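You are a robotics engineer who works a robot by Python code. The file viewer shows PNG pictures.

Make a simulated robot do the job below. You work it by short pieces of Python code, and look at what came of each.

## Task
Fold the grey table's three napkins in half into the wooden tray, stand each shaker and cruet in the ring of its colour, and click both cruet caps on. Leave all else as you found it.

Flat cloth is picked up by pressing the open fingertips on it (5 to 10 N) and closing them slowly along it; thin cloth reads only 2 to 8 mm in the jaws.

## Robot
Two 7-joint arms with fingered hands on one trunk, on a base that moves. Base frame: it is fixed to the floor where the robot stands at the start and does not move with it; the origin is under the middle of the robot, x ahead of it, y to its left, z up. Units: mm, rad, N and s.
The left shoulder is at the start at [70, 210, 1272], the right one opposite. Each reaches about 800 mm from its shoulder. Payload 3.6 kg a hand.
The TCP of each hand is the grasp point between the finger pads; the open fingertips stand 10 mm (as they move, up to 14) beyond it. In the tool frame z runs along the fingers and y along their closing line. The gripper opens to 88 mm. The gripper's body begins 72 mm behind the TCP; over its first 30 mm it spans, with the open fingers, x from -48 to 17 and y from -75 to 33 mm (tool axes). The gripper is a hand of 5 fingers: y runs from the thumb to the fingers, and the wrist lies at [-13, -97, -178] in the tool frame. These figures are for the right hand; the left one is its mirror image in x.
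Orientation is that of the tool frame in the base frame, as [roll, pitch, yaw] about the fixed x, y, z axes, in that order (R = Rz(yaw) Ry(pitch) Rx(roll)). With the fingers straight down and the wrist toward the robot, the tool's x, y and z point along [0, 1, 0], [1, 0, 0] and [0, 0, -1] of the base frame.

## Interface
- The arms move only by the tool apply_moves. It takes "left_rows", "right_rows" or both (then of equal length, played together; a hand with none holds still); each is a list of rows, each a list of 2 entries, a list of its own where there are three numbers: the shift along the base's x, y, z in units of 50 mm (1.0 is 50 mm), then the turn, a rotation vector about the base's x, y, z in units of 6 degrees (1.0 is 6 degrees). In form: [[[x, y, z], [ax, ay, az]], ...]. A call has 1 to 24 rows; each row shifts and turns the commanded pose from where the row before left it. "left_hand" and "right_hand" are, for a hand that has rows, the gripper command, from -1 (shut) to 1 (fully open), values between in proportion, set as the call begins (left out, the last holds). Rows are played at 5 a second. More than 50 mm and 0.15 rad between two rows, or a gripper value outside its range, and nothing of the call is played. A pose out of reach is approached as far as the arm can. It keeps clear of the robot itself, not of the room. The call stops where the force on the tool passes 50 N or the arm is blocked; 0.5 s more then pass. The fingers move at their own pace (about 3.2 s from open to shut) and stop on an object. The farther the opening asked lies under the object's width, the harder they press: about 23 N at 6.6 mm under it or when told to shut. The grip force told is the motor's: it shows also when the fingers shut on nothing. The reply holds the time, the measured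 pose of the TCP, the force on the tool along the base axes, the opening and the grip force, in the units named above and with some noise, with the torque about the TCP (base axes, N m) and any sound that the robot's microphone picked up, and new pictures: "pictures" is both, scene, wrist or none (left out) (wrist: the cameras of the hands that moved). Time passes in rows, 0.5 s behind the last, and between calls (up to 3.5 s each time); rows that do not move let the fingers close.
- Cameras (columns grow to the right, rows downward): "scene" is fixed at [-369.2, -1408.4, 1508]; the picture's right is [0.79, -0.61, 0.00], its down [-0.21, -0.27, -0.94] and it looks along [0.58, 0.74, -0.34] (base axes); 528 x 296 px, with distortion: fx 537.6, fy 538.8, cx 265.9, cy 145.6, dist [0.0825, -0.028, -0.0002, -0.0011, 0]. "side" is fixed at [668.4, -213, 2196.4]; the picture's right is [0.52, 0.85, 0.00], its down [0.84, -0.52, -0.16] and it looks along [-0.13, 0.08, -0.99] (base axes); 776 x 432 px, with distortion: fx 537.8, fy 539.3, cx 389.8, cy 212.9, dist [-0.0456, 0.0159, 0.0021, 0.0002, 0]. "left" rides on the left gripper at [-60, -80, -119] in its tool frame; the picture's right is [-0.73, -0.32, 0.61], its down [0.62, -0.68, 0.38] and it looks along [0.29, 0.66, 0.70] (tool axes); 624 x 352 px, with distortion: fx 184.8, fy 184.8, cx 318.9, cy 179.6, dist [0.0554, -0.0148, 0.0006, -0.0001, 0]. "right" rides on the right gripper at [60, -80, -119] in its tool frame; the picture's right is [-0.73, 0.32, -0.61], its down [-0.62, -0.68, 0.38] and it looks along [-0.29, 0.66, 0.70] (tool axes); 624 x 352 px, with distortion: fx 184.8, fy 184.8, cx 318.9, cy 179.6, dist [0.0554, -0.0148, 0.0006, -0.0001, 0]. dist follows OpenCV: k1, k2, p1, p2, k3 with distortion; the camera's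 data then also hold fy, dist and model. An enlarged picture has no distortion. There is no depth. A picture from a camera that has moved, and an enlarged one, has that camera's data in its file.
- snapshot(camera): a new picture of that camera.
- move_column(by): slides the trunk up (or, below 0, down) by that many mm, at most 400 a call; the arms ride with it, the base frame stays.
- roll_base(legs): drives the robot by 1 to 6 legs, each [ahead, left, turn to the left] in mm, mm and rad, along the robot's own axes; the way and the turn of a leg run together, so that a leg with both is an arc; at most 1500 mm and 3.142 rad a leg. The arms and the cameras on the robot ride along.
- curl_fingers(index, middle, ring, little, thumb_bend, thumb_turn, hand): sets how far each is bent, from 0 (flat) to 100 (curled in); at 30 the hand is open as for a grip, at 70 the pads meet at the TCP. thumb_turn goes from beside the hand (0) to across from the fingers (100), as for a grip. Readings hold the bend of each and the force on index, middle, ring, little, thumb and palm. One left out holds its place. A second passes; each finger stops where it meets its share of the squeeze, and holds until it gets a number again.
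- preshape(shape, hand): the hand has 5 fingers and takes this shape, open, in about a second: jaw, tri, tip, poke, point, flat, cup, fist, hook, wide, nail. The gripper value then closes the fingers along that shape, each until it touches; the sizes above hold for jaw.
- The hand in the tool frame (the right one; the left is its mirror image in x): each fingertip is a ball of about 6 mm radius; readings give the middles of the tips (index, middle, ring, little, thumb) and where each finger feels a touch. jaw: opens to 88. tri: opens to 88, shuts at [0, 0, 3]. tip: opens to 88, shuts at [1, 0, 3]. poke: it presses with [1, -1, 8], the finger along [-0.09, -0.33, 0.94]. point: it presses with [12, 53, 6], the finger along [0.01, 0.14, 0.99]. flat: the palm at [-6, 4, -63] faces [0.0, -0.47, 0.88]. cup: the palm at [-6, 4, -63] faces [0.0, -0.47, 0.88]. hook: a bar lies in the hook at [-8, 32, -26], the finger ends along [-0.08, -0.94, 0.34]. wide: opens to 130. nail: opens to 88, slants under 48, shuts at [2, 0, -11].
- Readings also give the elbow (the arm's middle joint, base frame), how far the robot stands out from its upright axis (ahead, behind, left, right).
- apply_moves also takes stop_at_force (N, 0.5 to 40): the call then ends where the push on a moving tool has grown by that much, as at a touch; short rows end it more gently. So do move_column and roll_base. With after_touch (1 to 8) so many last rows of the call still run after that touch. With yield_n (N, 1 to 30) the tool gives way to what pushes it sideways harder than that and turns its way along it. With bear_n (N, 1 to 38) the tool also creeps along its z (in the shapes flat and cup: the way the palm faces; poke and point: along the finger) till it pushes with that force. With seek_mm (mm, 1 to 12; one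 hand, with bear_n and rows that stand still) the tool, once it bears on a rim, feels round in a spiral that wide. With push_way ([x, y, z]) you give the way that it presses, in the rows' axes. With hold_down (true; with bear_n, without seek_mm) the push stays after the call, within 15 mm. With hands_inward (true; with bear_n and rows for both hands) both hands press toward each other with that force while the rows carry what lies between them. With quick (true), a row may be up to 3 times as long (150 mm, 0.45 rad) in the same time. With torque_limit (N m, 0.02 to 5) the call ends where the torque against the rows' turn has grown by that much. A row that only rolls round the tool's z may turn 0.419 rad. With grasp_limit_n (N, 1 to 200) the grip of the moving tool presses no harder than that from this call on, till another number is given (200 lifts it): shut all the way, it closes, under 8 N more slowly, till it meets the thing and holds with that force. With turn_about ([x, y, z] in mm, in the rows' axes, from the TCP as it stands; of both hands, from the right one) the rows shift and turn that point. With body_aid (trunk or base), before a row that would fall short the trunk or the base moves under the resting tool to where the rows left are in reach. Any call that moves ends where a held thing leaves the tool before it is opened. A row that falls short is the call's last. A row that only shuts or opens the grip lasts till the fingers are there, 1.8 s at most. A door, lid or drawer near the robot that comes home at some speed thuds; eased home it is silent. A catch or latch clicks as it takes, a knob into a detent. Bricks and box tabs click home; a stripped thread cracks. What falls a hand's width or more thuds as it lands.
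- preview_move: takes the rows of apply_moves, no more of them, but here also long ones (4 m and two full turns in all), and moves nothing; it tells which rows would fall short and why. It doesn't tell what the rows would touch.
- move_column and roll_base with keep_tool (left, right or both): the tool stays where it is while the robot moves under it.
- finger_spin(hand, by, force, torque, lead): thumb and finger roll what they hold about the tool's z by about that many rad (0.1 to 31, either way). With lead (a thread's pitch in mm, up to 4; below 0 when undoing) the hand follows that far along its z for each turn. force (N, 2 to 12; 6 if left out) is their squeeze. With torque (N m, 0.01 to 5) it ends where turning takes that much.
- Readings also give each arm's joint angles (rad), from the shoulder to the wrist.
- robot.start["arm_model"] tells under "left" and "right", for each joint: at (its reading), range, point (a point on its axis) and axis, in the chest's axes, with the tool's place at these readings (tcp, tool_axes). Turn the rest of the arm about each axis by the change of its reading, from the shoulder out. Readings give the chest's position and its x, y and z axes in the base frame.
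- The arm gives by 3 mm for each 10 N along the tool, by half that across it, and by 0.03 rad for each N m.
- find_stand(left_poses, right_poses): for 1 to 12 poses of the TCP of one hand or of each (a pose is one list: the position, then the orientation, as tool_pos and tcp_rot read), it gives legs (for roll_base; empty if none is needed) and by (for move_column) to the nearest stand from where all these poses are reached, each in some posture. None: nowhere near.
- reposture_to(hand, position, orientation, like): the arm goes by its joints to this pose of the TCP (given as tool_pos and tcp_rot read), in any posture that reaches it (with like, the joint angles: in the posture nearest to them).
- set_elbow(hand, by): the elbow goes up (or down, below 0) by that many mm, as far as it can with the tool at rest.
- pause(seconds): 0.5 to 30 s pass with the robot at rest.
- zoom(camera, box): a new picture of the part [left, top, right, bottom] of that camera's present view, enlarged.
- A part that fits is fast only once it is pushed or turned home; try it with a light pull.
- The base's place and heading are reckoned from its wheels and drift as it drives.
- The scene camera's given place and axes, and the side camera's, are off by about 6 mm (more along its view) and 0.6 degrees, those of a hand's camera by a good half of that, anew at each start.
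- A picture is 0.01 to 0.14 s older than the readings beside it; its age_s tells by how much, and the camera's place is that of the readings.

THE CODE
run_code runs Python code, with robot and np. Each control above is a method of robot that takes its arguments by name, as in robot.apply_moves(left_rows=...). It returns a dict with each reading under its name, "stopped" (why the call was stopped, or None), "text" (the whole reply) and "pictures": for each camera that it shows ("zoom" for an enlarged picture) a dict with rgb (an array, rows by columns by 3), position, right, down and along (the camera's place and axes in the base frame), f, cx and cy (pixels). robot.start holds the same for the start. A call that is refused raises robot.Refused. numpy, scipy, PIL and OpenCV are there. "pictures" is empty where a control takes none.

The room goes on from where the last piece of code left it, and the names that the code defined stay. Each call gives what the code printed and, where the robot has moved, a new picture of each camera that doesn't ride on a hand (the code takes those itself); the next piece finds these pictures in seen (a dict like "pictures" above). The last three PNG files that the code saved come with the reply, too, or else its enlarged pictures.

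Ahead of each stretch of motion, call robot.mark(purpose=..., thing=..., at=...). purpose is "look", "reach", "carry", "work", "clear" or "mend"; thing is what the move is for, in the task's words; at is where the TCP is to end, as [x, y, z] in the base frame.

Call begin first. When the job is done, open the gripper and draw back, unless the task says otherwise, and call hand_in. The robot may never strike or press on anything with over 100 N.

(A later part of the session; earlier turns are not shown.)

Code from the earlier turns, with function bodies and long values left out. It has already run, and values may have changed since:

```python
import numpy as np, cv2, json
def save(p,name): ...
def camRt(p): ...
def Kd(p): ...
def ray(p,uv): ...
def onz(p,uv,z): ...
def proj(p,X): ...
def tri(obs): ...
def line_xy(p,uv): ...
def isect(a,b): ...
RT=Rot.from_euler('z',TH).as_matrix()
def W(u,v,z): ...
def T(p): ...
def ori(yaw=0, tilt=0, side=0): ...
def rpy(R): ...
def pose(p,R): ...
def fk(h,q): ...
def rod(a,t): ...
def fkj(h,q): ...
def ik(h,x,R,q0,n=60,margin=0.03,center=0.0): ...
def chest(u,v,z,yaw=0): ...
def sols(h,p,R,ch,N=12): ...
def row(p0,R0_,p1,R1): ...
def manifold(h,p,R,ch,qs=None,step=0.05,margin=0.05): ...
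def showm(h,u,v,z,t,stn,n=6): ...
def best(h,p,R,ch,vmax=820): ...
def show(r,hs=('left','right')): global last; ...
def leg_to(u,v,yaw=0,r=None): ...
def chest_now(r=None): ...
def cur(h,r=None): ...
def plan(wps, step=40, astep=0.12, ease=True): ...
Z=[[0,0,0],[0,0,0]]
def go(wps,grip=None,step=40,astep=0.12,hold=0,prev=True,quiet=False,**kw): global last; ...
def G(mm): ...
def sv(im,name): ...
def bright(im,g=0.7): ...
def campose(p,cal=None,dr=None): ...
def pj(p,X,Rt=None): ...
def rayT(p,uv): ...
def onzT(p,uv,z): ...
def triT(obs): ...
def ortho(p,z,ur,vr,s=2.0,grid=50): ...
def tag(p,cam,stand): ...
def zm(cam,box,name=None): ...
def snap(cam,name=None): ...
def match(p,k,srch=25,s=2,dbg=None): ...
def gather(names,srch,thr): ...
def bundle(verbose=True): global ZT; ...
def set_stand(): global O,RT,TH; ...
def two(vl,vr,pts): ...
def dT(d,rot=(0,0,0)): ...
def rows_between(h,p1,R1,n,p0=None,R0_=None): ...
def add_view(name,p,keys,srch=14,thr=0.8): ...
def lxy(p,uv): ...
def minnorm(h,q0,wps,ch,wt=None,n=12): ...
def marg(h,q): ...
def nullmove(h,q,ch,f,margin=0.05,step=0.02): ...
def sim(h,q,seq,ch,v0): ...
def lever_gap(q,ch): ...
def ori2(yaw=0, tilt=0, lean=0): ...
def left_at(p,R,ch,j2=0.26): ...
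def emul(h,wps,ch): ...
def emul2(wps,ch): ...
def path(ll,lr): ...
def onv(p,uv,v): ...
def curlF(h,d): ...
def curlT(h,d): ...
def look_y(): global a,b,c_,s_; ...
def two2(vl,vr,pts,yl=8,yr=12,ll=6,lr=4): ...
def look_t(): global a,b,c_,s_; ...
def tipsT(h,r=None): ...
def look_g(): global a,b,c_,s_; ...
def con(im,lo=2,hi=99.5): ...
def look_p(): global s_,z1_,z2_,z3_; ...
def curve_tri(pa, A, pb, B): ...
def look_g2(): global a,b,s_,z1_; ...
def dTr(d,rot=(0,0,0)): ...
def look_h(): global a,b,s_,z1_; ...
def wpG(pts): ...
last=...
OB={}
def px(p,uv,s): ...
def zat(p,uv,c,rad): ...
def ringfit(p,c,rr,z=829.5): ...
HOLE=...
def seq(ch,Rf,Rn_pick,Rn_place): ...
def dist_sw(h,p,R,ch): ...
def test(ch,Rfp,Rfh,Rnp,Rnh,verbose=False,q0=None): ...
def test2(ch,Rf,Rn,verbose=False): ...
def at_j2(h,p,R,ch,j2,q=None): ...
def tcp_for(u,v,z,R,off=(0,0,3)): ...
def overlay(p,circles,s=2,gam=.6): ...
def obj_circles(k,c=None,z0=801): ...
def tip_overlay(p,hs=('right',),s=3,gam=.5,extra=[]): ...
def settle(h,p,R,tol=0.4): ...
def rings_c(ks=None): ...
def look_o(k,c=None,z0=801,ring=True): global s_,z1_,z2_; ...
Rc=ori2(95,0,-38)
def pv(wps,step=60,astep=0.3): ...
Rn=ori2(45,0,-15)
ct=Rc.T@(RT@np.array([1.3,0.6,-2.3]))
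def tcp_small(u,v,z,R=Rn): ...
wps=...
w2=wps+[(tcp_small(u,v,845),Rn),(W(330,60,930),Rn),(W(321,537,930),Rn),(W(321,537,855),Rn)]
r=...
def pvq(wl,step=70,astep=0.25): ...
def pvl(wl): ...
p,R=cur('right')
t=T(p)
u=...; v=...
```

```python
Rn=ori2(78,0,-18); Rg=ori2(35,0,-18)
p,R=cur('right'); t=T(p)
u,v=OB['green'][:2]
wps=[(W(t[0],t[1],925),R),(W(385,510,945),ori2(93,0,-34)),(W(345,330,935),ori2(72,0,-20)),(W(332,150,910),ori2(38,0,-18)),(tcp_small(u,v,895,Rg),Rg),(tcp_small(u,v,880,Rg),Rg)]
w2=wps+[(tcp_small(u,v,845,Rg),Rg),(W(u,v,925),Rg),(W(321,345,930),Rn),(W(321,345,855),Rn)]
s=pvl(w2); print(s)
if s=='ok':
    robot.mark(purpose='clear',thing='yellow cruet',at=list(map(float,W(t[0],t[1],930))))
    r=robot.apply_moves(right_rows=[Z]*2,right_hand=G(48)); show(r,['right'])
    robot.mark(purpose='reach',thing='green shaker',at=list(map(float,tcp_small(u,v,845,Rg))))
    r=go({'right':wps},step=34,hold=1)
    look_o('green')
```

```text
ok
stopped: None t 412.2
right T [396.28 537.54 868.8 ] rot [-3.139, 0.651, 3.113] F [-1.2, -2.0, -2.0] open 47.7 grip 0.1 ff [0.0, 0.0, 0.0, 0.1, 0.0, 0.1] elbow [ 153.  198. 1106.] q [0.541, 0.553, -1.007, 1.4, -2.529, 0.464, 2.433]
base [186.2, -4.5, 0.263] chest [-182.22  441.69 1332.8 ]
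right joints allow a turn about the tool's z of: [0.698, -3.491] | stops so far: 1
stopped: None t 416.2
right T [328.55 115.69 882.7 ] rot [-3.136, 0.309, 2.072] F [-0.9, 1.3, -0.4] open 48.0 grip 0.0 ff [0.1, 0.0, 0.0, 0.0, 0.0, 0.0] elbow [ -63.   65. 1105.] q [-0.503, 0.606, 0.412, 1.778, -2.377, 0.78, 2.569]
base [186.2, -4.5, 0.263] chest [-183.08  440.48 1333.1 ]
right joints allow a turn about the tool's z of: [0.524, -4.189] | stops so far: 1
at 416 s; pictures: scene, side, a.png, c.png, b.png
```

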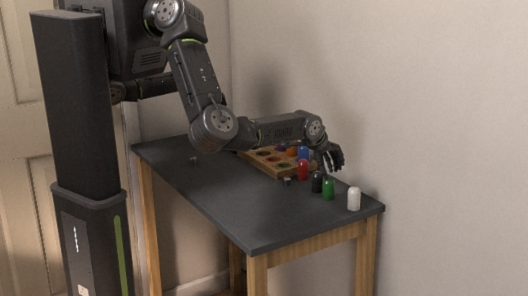

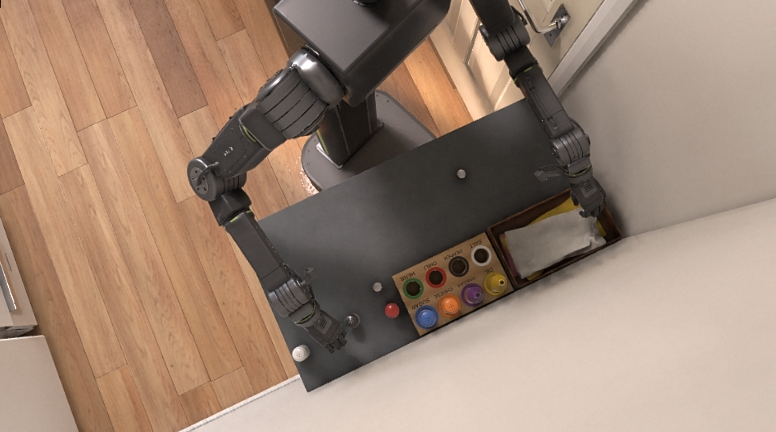

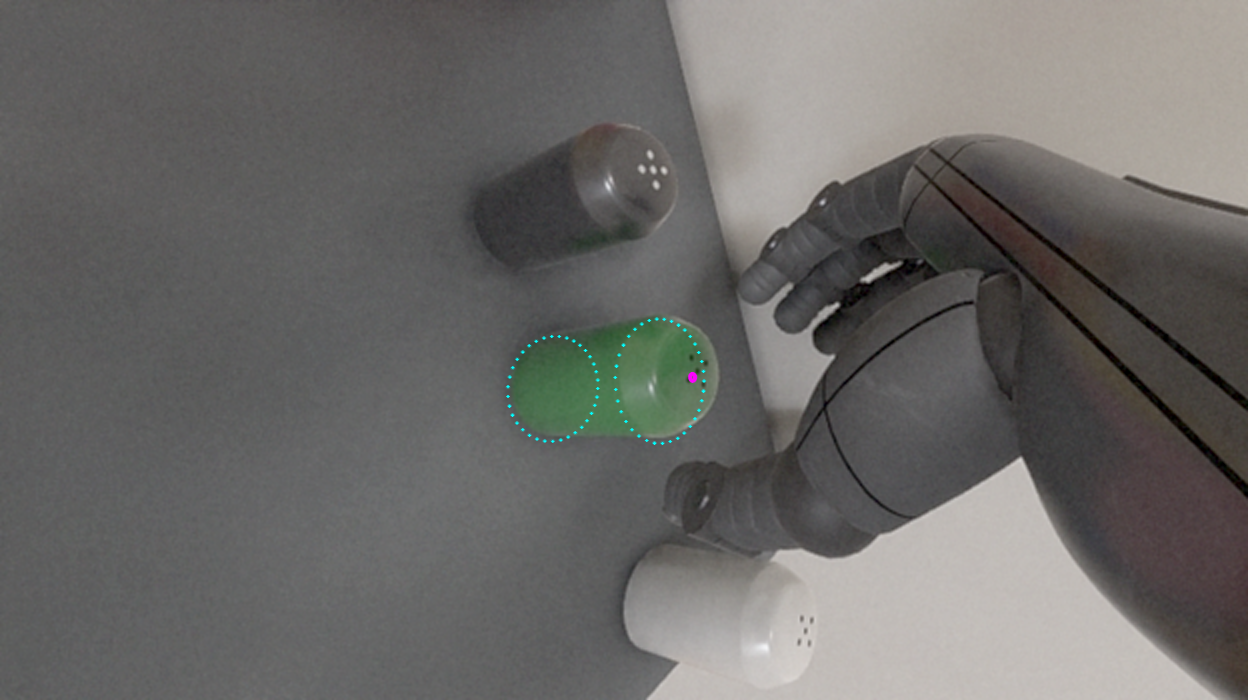

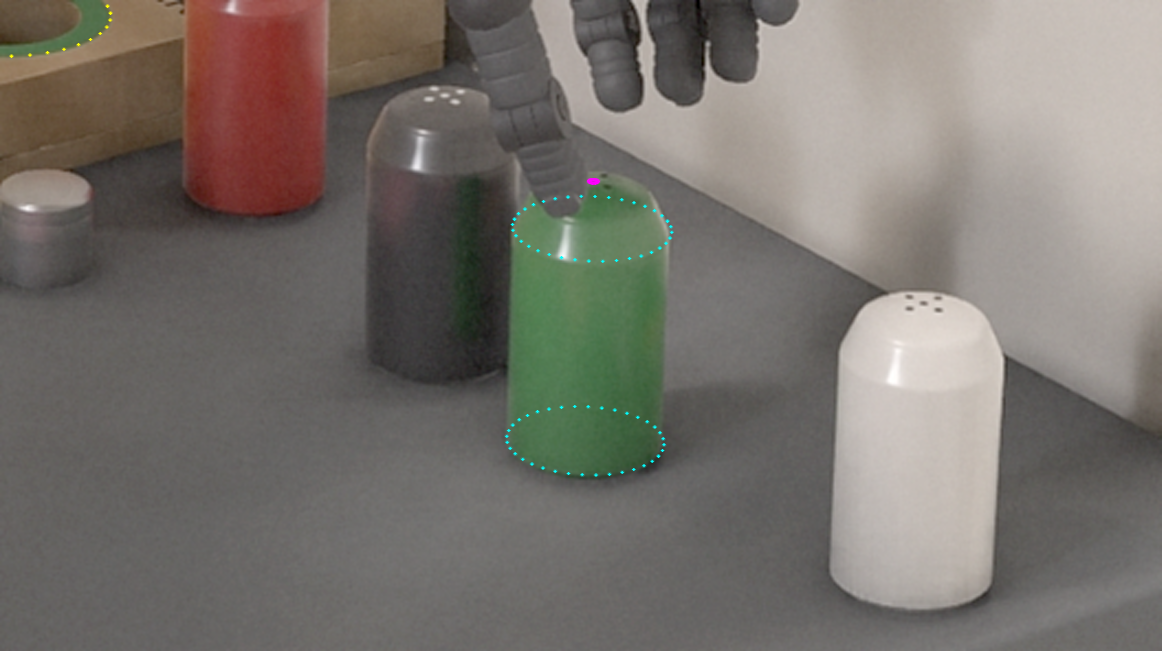

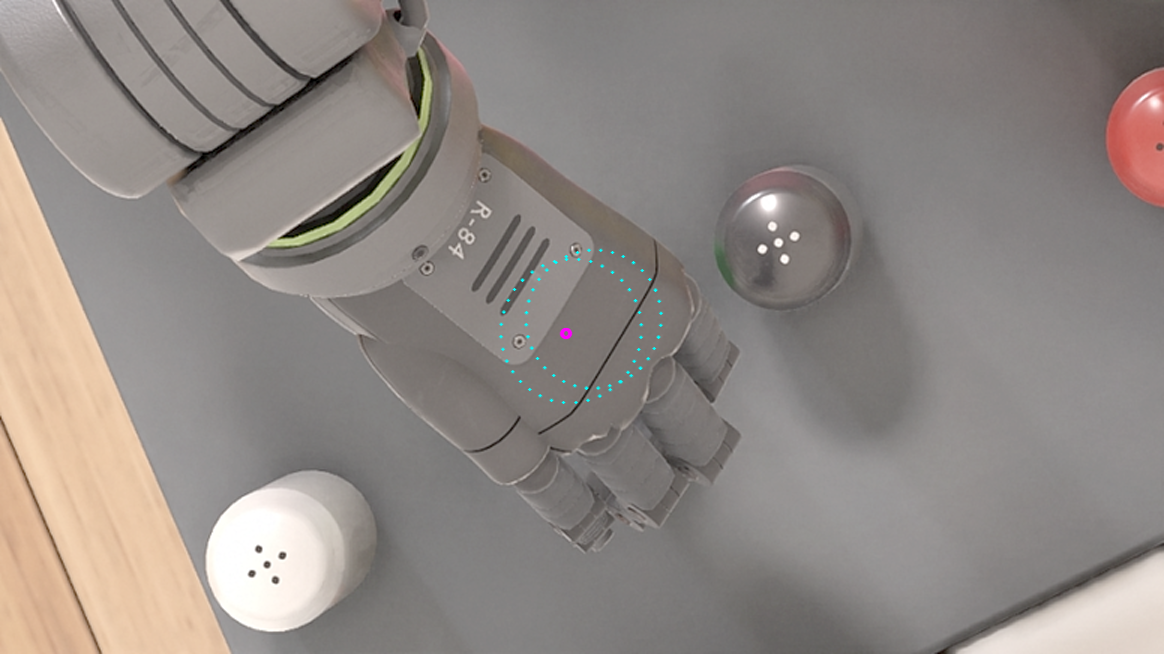

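```python
u,v=OB['green'][:2]
pg=tcp_small(u,v,845,Rg)
r=go({'right':[(pg,Rg)]},step=9,stop_at_force=4)
print(tipsT('right'))
if not r['stopped'] and max(r['right_finger forces'])<1:
    r=robot.apply_moves(right_rows=[Z]*3,right_hand=G(23.5)); show(r,['right']); print(tipsT('right')); print(r['right_wrist_torque'])
look_o('green')
```

```text
stopped: None t 418.3
right T [328.4  116.08 847.  ] rot [-3.138, 0.316, 2.069] F [-0.6, 1.0, -0.8] open 48.0 grip 0.0 ff [0.0, 0.1, 0.1, 0.0, 0.0, 0.0] elbow [ -59.   74. 1097.] q [-0.464, 0.583, 0.346, 1.665, -2.386, 0.682, 2.52]
base [186.2, -4.5, 0.263] chest [-183.27  440.36 1333.  ]
right joints allow a turn about the tool's z of: [0.524, -4.887] | stops so far: 1
[[350.75 137.12 842.84]
 [358.02 125.77 847.04]
 [366.25 115.32 853.06]
 [373.48 109.82 868.09]
 [303.41  98.06 844.7 ]]
stopped: None t 420.0
right T [328.8  116.13 846.8 ] rot [-3.138, 0.316, 2.069] F [-0.8, 1.1, -0.7] open 26.6 grip 12.7 ff [8.6, 3.6, 0.1, 0.0, 12.2, 0.0] elbow [ -59.   74. 1097.] q [-0.463, 0.583, 0.344, 1.663, -2.386, 0.682, 2.52]
base [186.2, -4.5, 0.263] chest [-183.17  440.37 1333.  ]
right joints allow a turn about the tool's z of: [0.524, -4.887] | stops so far: 1
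[[345.61 132.53 842.76]
 [351.69 119.92 847.49]
 [354.56 106.48 853.86]
 [361.44 101.12 867.62]
 [314.41 104.94 844.52]]
[-0.15, -0.13, -0.09]
at 420 s; pictures: scene, side, a.png, c.png, b.png
```

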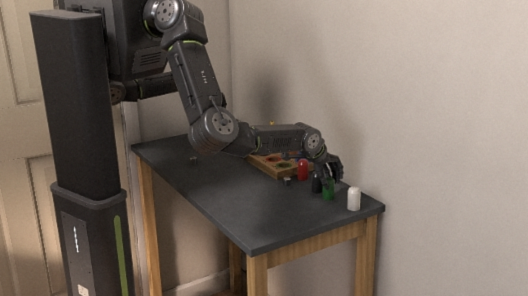

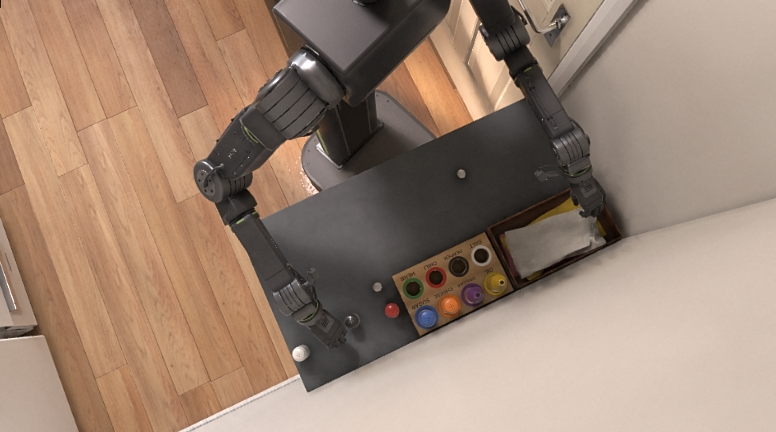

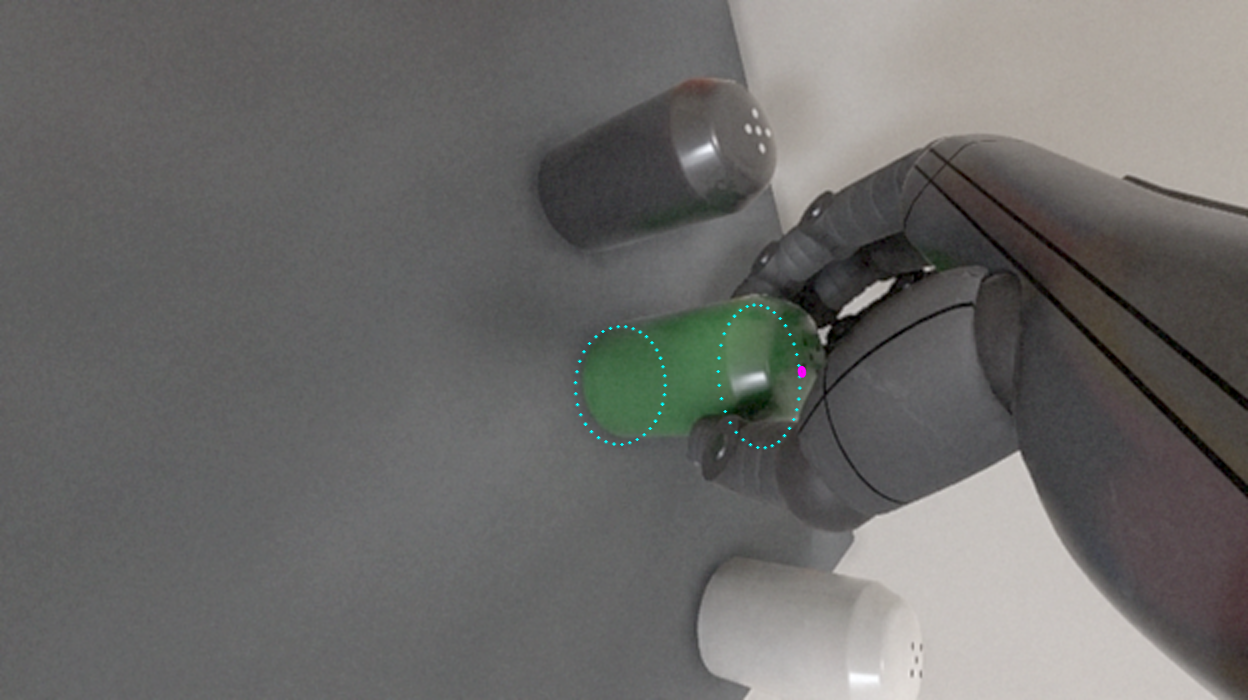

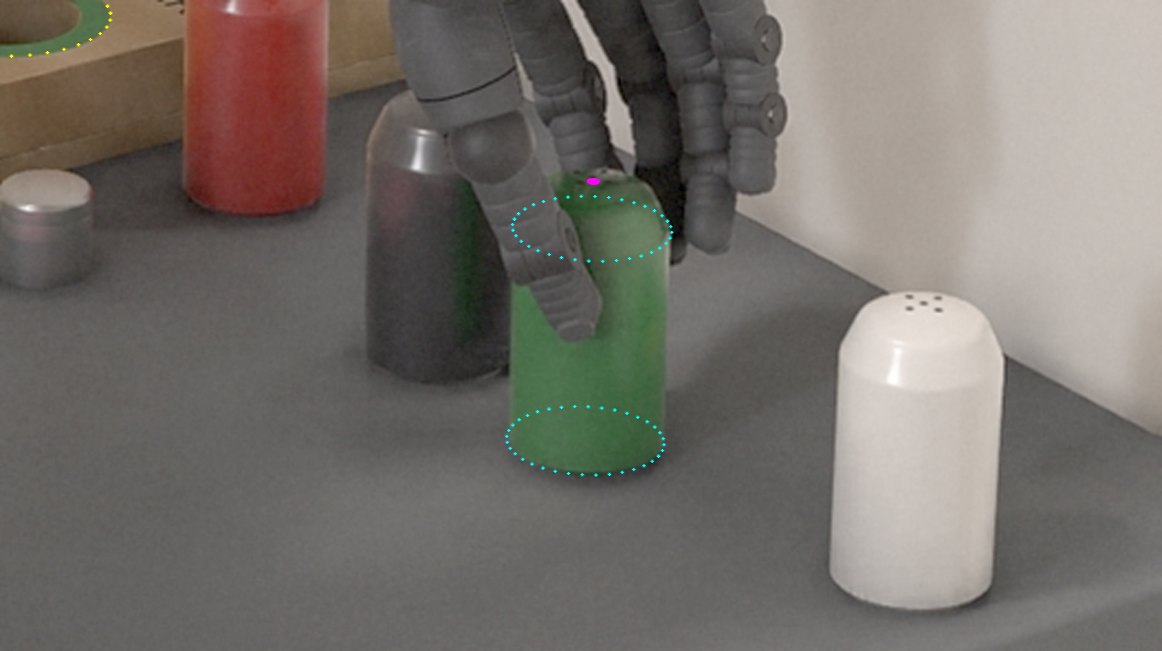

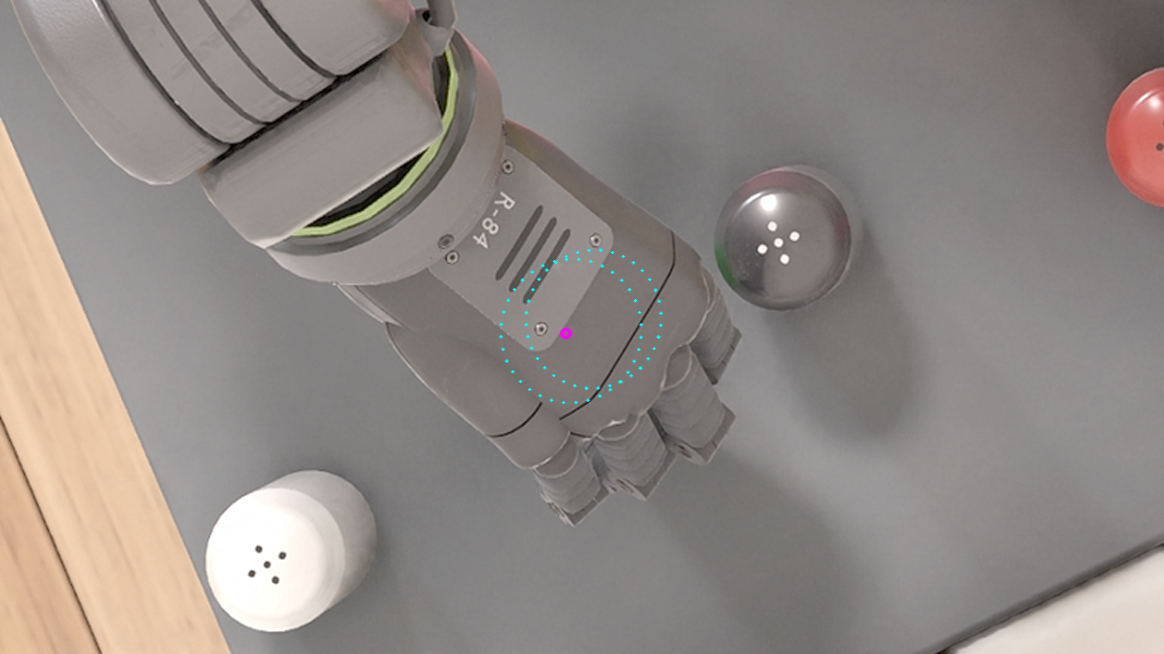

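```python
p,R=cur('right'); t=T(p); print(t, last['right_opening'], last['clock'])
offs=np.array([-0.2,1.7,-45.8])
hu,hv=HOLE['green']
pt=np.array([hu,hv,834.0])-offs
robot.mark(purpose='carry',thing='green shaker',at=list(map(float,W(pt[0],pt[1],855))))
wps=[(W(t[0]-2,t[1],890),Rg),(W(320,t[1]+12,922),ori2(42,0,-18)),(W(312,175,930),ori2(55,0,-18)),(W(312,305,928),Rn),(W(320,338,912),Rn),(W(pt[0],pt[1],895),Rn),(W(*pt),Rn)]
r=go({'right':wps},step=26,hold=1)
p,R=cur('right'); base=T(p)+offs; print(base,HOLE['green'])
look_o('green',base,base[2])
```

```text
[328.8  116.13 846.8 ] 26.6 420.0
stopped: None t 423.7
right T [321.69 343.53 880.2 ] rot [3.138, 0.318, 2.812] F [-0.7, 0.1, -1.8] open 27.5 grip 14.1 ff [8.9, 2.8, 0.0, 0.0, 11.6, 0.0] elbow [  19.   90. 1092.] q [-0.157, 0.688, -0.168, 1.834, -2.251, 0.845, 2.246]
base [186.2, -4.5, 0.263] chest [-182.73  440.92 1333.7 ]
right joints allow a turn about the tool's z of: [0.698, -3.665] | stops so far: 1
[321.49 345.23 834.4 ] (322.3, 344.7)
at 424 s; pictures: scene, side, a.png, c.png, b.png
```

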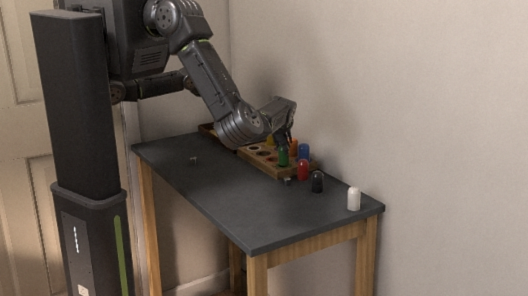

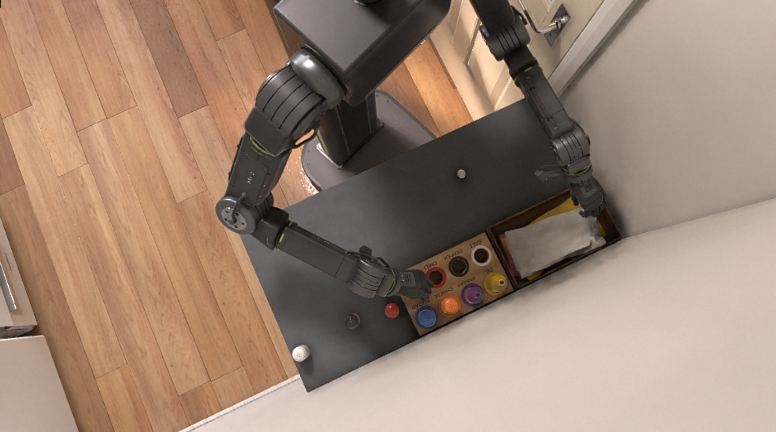

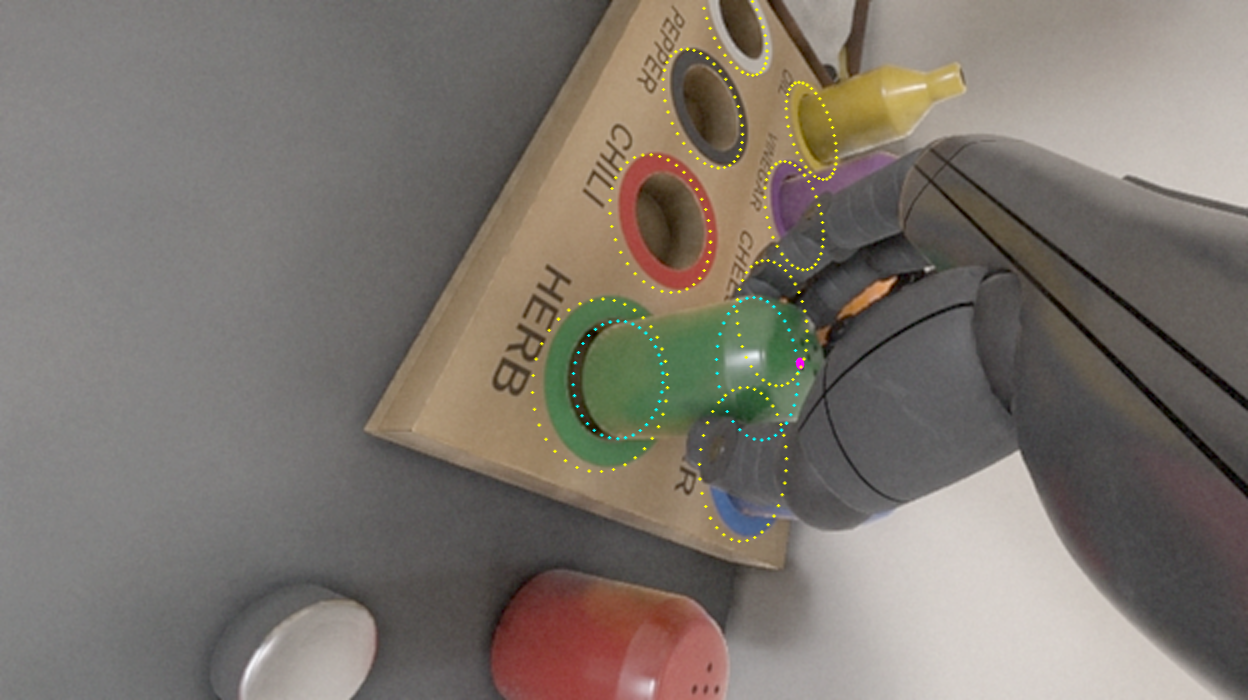

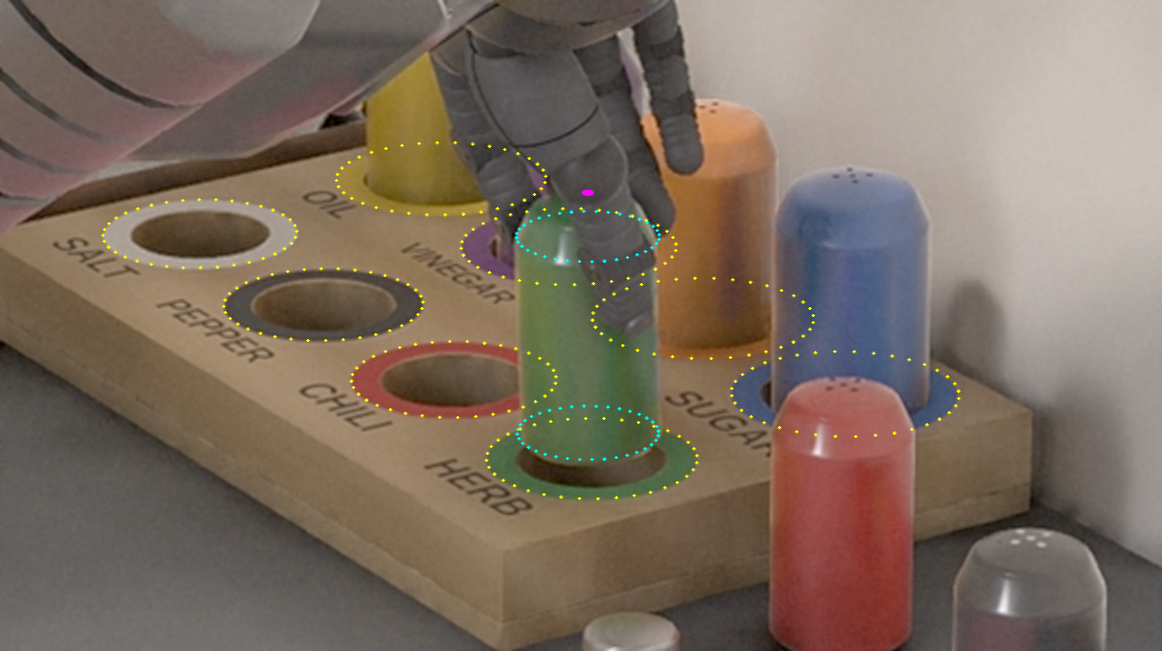

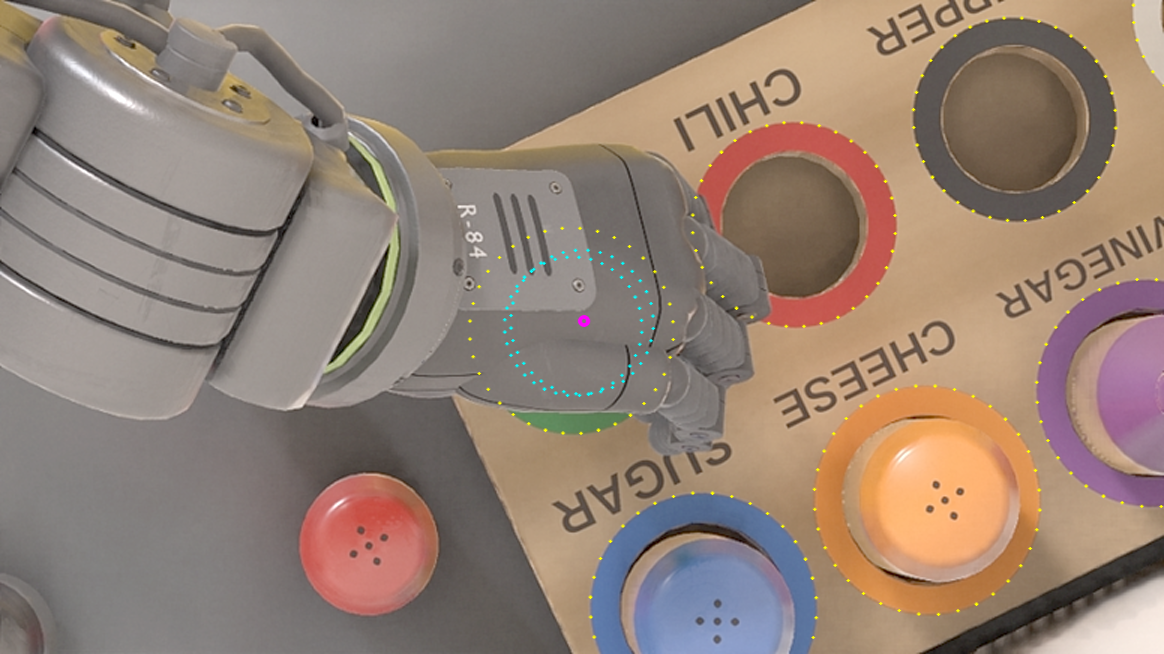

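```python
rows=[dT([0.2,0,-2])]+[dT([0,0,-4])]*5+[dT([0,0,-1.5])]*5
r=robot.apply_moves(right_rows=rows,stop_at_force=4); show(r,['right']); print(r['right_wrist_torque'])
p,R=cur('right'); base=T(p)+offs; print(base)
```

```text
stopped: stopped in row 11 (right hand): the force on the tool changed by as much as was asked; the commanded pose now lies on the row's line, as far along as the tool got t 426.6
right T [322.57 343.73 854.4 ] rot [3.138, 0.316, 2.812] F [-1.1, 0.0, 0.4] open 27.5 grip 13.6 ff [8.7, 2.6, 0.0, 0.1, 11.4, 0.1] elbow [  18.   99. 1085.] q [-0.143, 0.654, -0.195, 1.745, -2.239, 0.791, 2.18]
base [186.2, -4.5, 0.263] chest [-182.93  440.9  1333.6 ]
right joints allow a turn about the tool's z of: [0.873, -3.665] | stops so far: 1 | stopped in row 11 (right hand): the force on the tool changed by as much as was asked; the commanded pose now lies on the row's line, as far along as the tool got
[0.04, -0.15, -0.04]
[322.37 345.43 808.6 ]
at 427 s; pictures: scene, side
```

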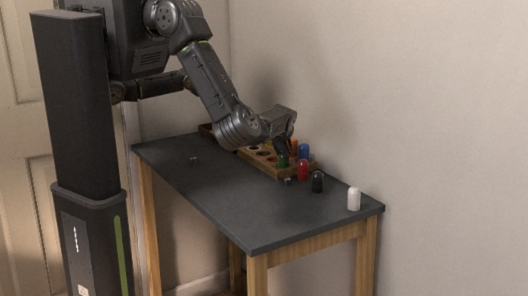

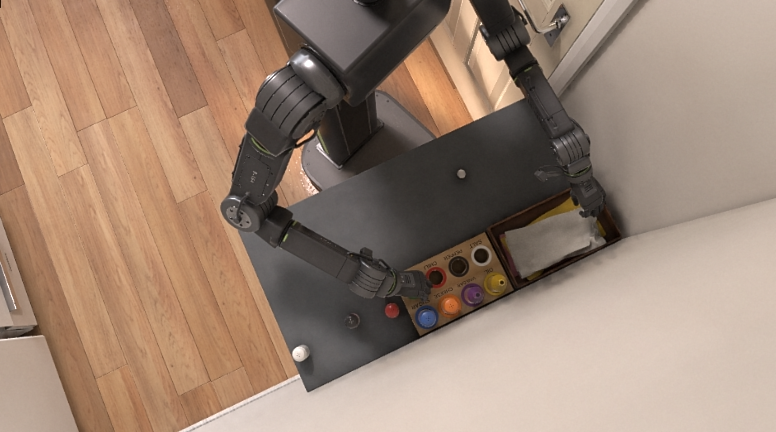

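```python
def pick_small(k,prev,mid,zh=893):
    p,R=cur('right'); t=T(p); u,v=OB[k][:2]
    pg=W(u-0.2,v-1.3,847.0)
    robot.mark(purpose='clear',thing=prev+' shaker',at=list(map(float,W(t[0],t[1],zh))))
    r=robot.apply_moves(right_rows=[Z]*2,right_hand=G(47)); show(r,['right'])
    robot.mark(purpose='reach',thing=k+' shaker',at=list(map(float,pg)))
    wps=[(W(t[0],t[1],zh-3),Rn)]+[(W(*m),Rn) for m in mid]+[(W(u-0.2,v-1.3,zh-3),Rn),(W(u-0.2,v-1.3,876),Rn)]
    r=go({'right':wps},step=32)
    if r is None or r['stopped']: return r
    r=go({'right':[(pg,Rn)]},step=9,stop_at_force=4)
    if not r['stopped'] and max(r['right_finger forces'])<1:
        r=robot.apply_moves(right_rows=[Z]*3,right_hand=G(23.5)); show(r,['right']); print(tipsT('right')); print(r['right_wrist_torque'])
    return r
r=pick_small('red','green',[(328,330,902),(343,288,902)])
look_o('red')
```

```text
stopped: None t 428.0
right T [322.69 343.54 854.2 ] rot [3.138, 0.316, 2.812] F [-0.7, 0.0, -0.5] open 47.1 grip 0.1 ff [0.0, 0.0, 0.0, 0.1, 0.1, 0.0] elbow [  18.   99. 1085.] q [-0.143, 0.654, -0.195, 1.745, -2.239, 0.791, 2.18]
base [186.2, -4.5, 0.263] chest [-182.83  440.91 1333.7 ]
right joints allow a turn about the tool's z of: [0.873, -3.665] | stops so far: 1
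stopped: None t 429.8
right T [348.43 272.84 876.3 ] rot [3.136, 0.314, 2.812] F [-0.8, -0.2, -0.9] open 47.3 grip 0.1 ff [0.0, 0.0, 0.0, 0.0, 0.1, 0.1] elbow [  25.   66. 1114.] q [-0.19, 0.785, -0.061, 1.688, -1.962, 0.808, 1.986]
base [186.2, -4.5, 0.263] chest [-182.71  440.72 1333.7 ]
right joints allow a turn about the tool's z of: [1.047, -3.84] | stops so far: 1
stopped: None t 431.7
right T [348.33 272.83 846.6 ] rot [-3.14, 0.311, 2.816] F [-0.6, -0.2, -0.4] open 47.3 grip 0.0 ff [0.1, 0.0, 0.0, 0.1, 0.1, 0.0] elbow [  26.   78. 1104.] q [-0.157, 0.74, -0.103, 1.59, -1.955, 0.773, 1.908]
base [186.2, -4.5, 0.263] chest [-182.8   440.61 1333.7 ]
right joints allow a turn about the tool's z of: [1.047, -4.363] | stops so far: 1
stopped: None t 433.4
right T [348.26 272.62 846.3 ] rot [-3.138, 0.311, 2.816] F [-0.8, -0.5, -0.7] open 27.7 grip 16.9 ff [11.2, 3.8, 0.1, 0.1, 15.4, 0.0] elbow [  26.   78. 1104.] q [-0.157, 0.742, -0.103, 1.59, -1.955, 0.773, 1.908]
base [186.2, -4.5, 0.263] chest [-182.6   440.64 1333.7 ]
right joints allow a turn about the tool's z of: [1.047, -4.363] | stops so far: 1
[[348.29 294.79 841.28]
 [362.3  292.42 846.47]
 [373.56 284.41 853.4 ]
 [382.08 285.09 867.47]
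 [345.58 254.47 844.33]]
[0.07, -0.14, -0.03]
at 433 s; pictures: scene, side, a.png, c.png, b.png
```

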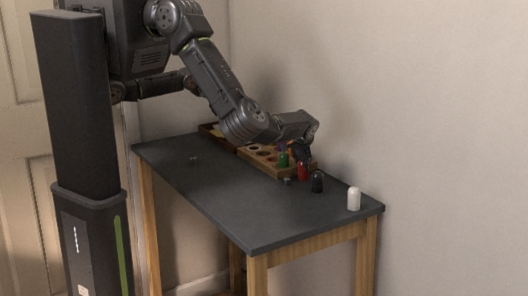

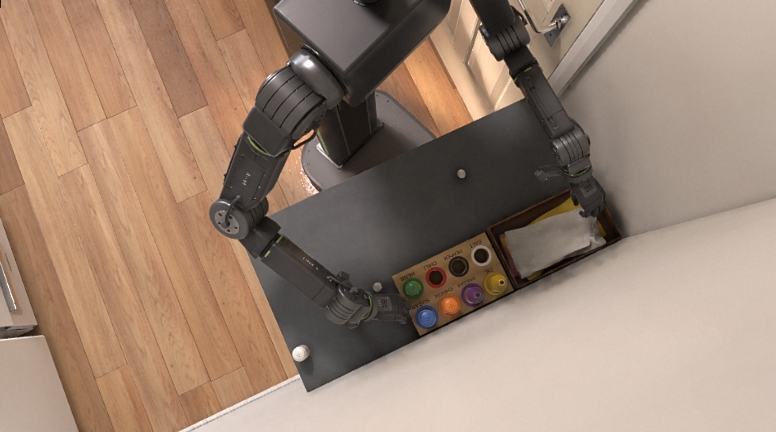

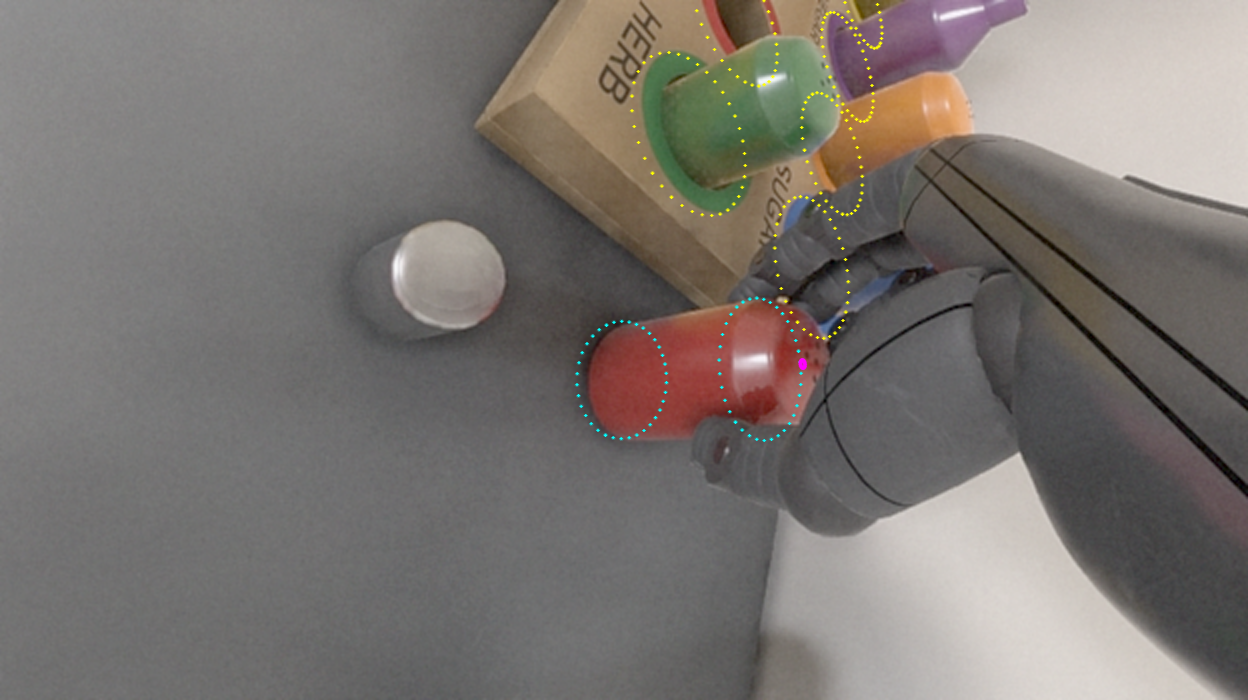

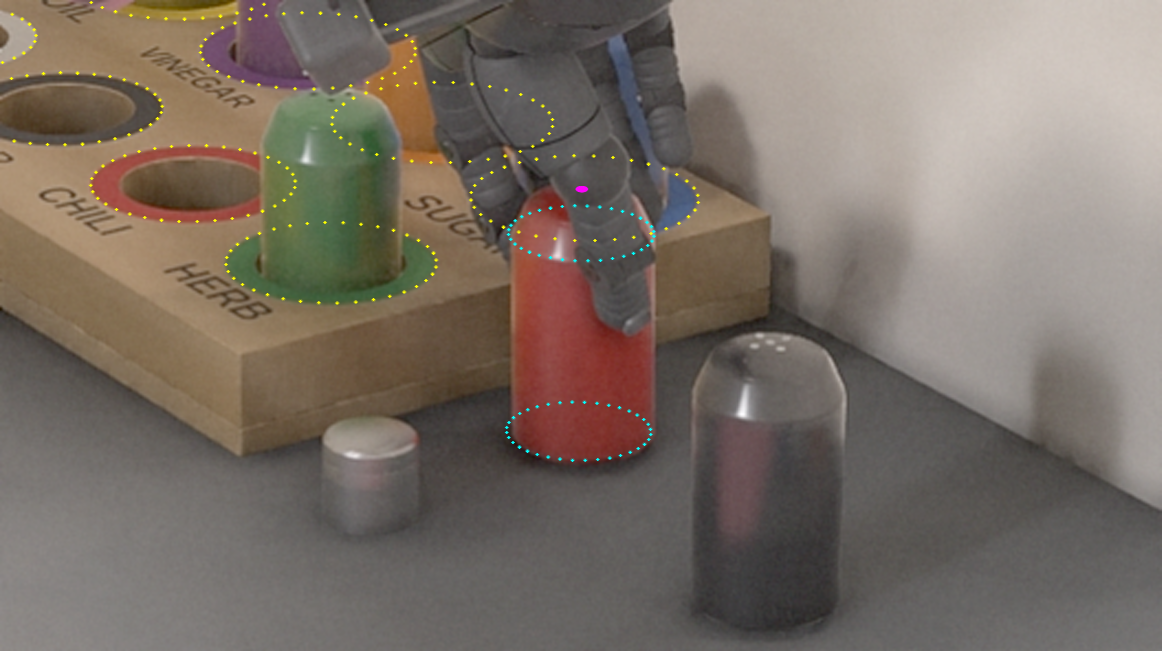

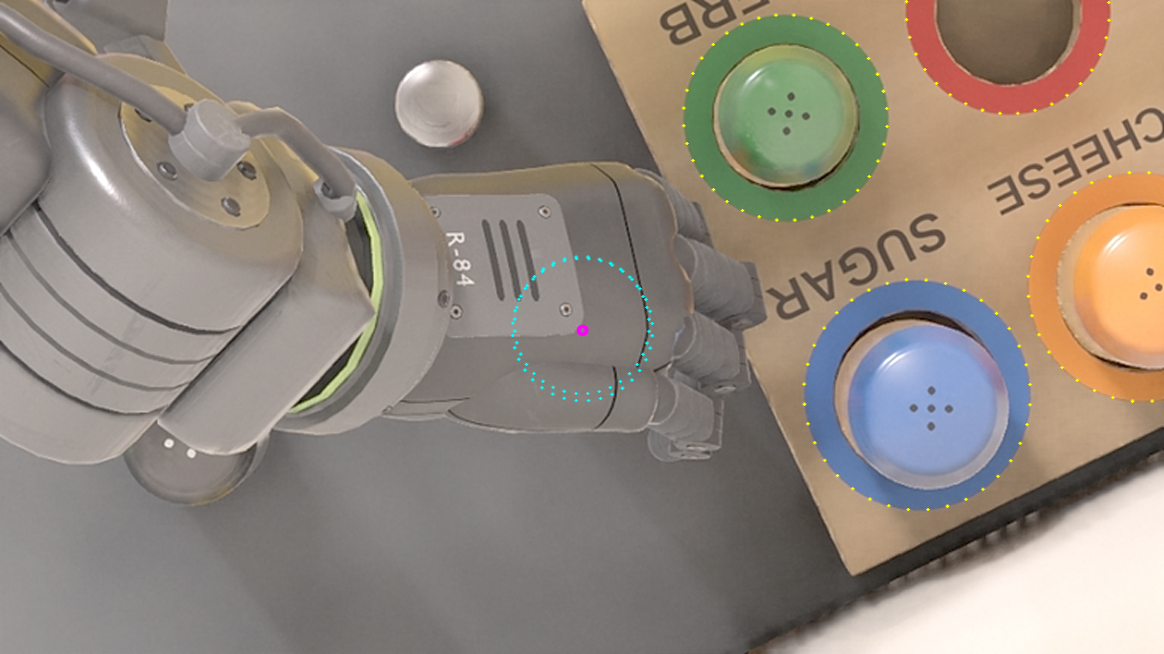

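```python
def carry_small(k,mid):
    global base
    p,R=cur('right'); t=T(p); hu,hv=HOLE[k]
    pt=np.array([hu,hv,834.0])-offs
    robot.mark(purpose='carry',thing=k+' shaker',at=list(map(float,W(pt[0],pt[1],855))))
    wps=[(W(*m),Rn) for m in mid]+[(W(pt[0],pt[1]-6,920),Rn),(W(pt[0],pt[1],903),Rn),(W(*pt),Rn)]
    r=go({'right':wps},step=30,hold=1)
    p,R=cur('right'); base=T(p)+offs; print(base,HOLE[k])
    look_o(k,base,base[2]); return r
offs=np.array([1.3,1.4,-45.3])
r=carry_small('red',[(347,273,900),(343,290,927),(335,320,935),(324,385,933)])
```

```text
stopped: None t 436.3
right T [320.51 408.22 879.5 ] rot [3.14, 0.319, 2.822] F [-1.2, -0.2, -1.6] open 28.2 grip 16.5 ff [9.6, 4.5, 0.0, 0.0, 13.9, 0.1] elbow [  35.  131. 1071.] q [-0.03, 0.574, -0.3, 1.822, -2.433, 0.902, 2.372]
base [186.2, -4.5, 0.263] chest [-182.66  441.13 1333.5 ]
right joints allow a turn about the tool's z of: [0.524, -3.665] | stops so far: 1
[321.81 409.62 834.2 ] (321.85, 408.8)
at 436 s; pictures: scene, side, a.png, c.png, b.png
```

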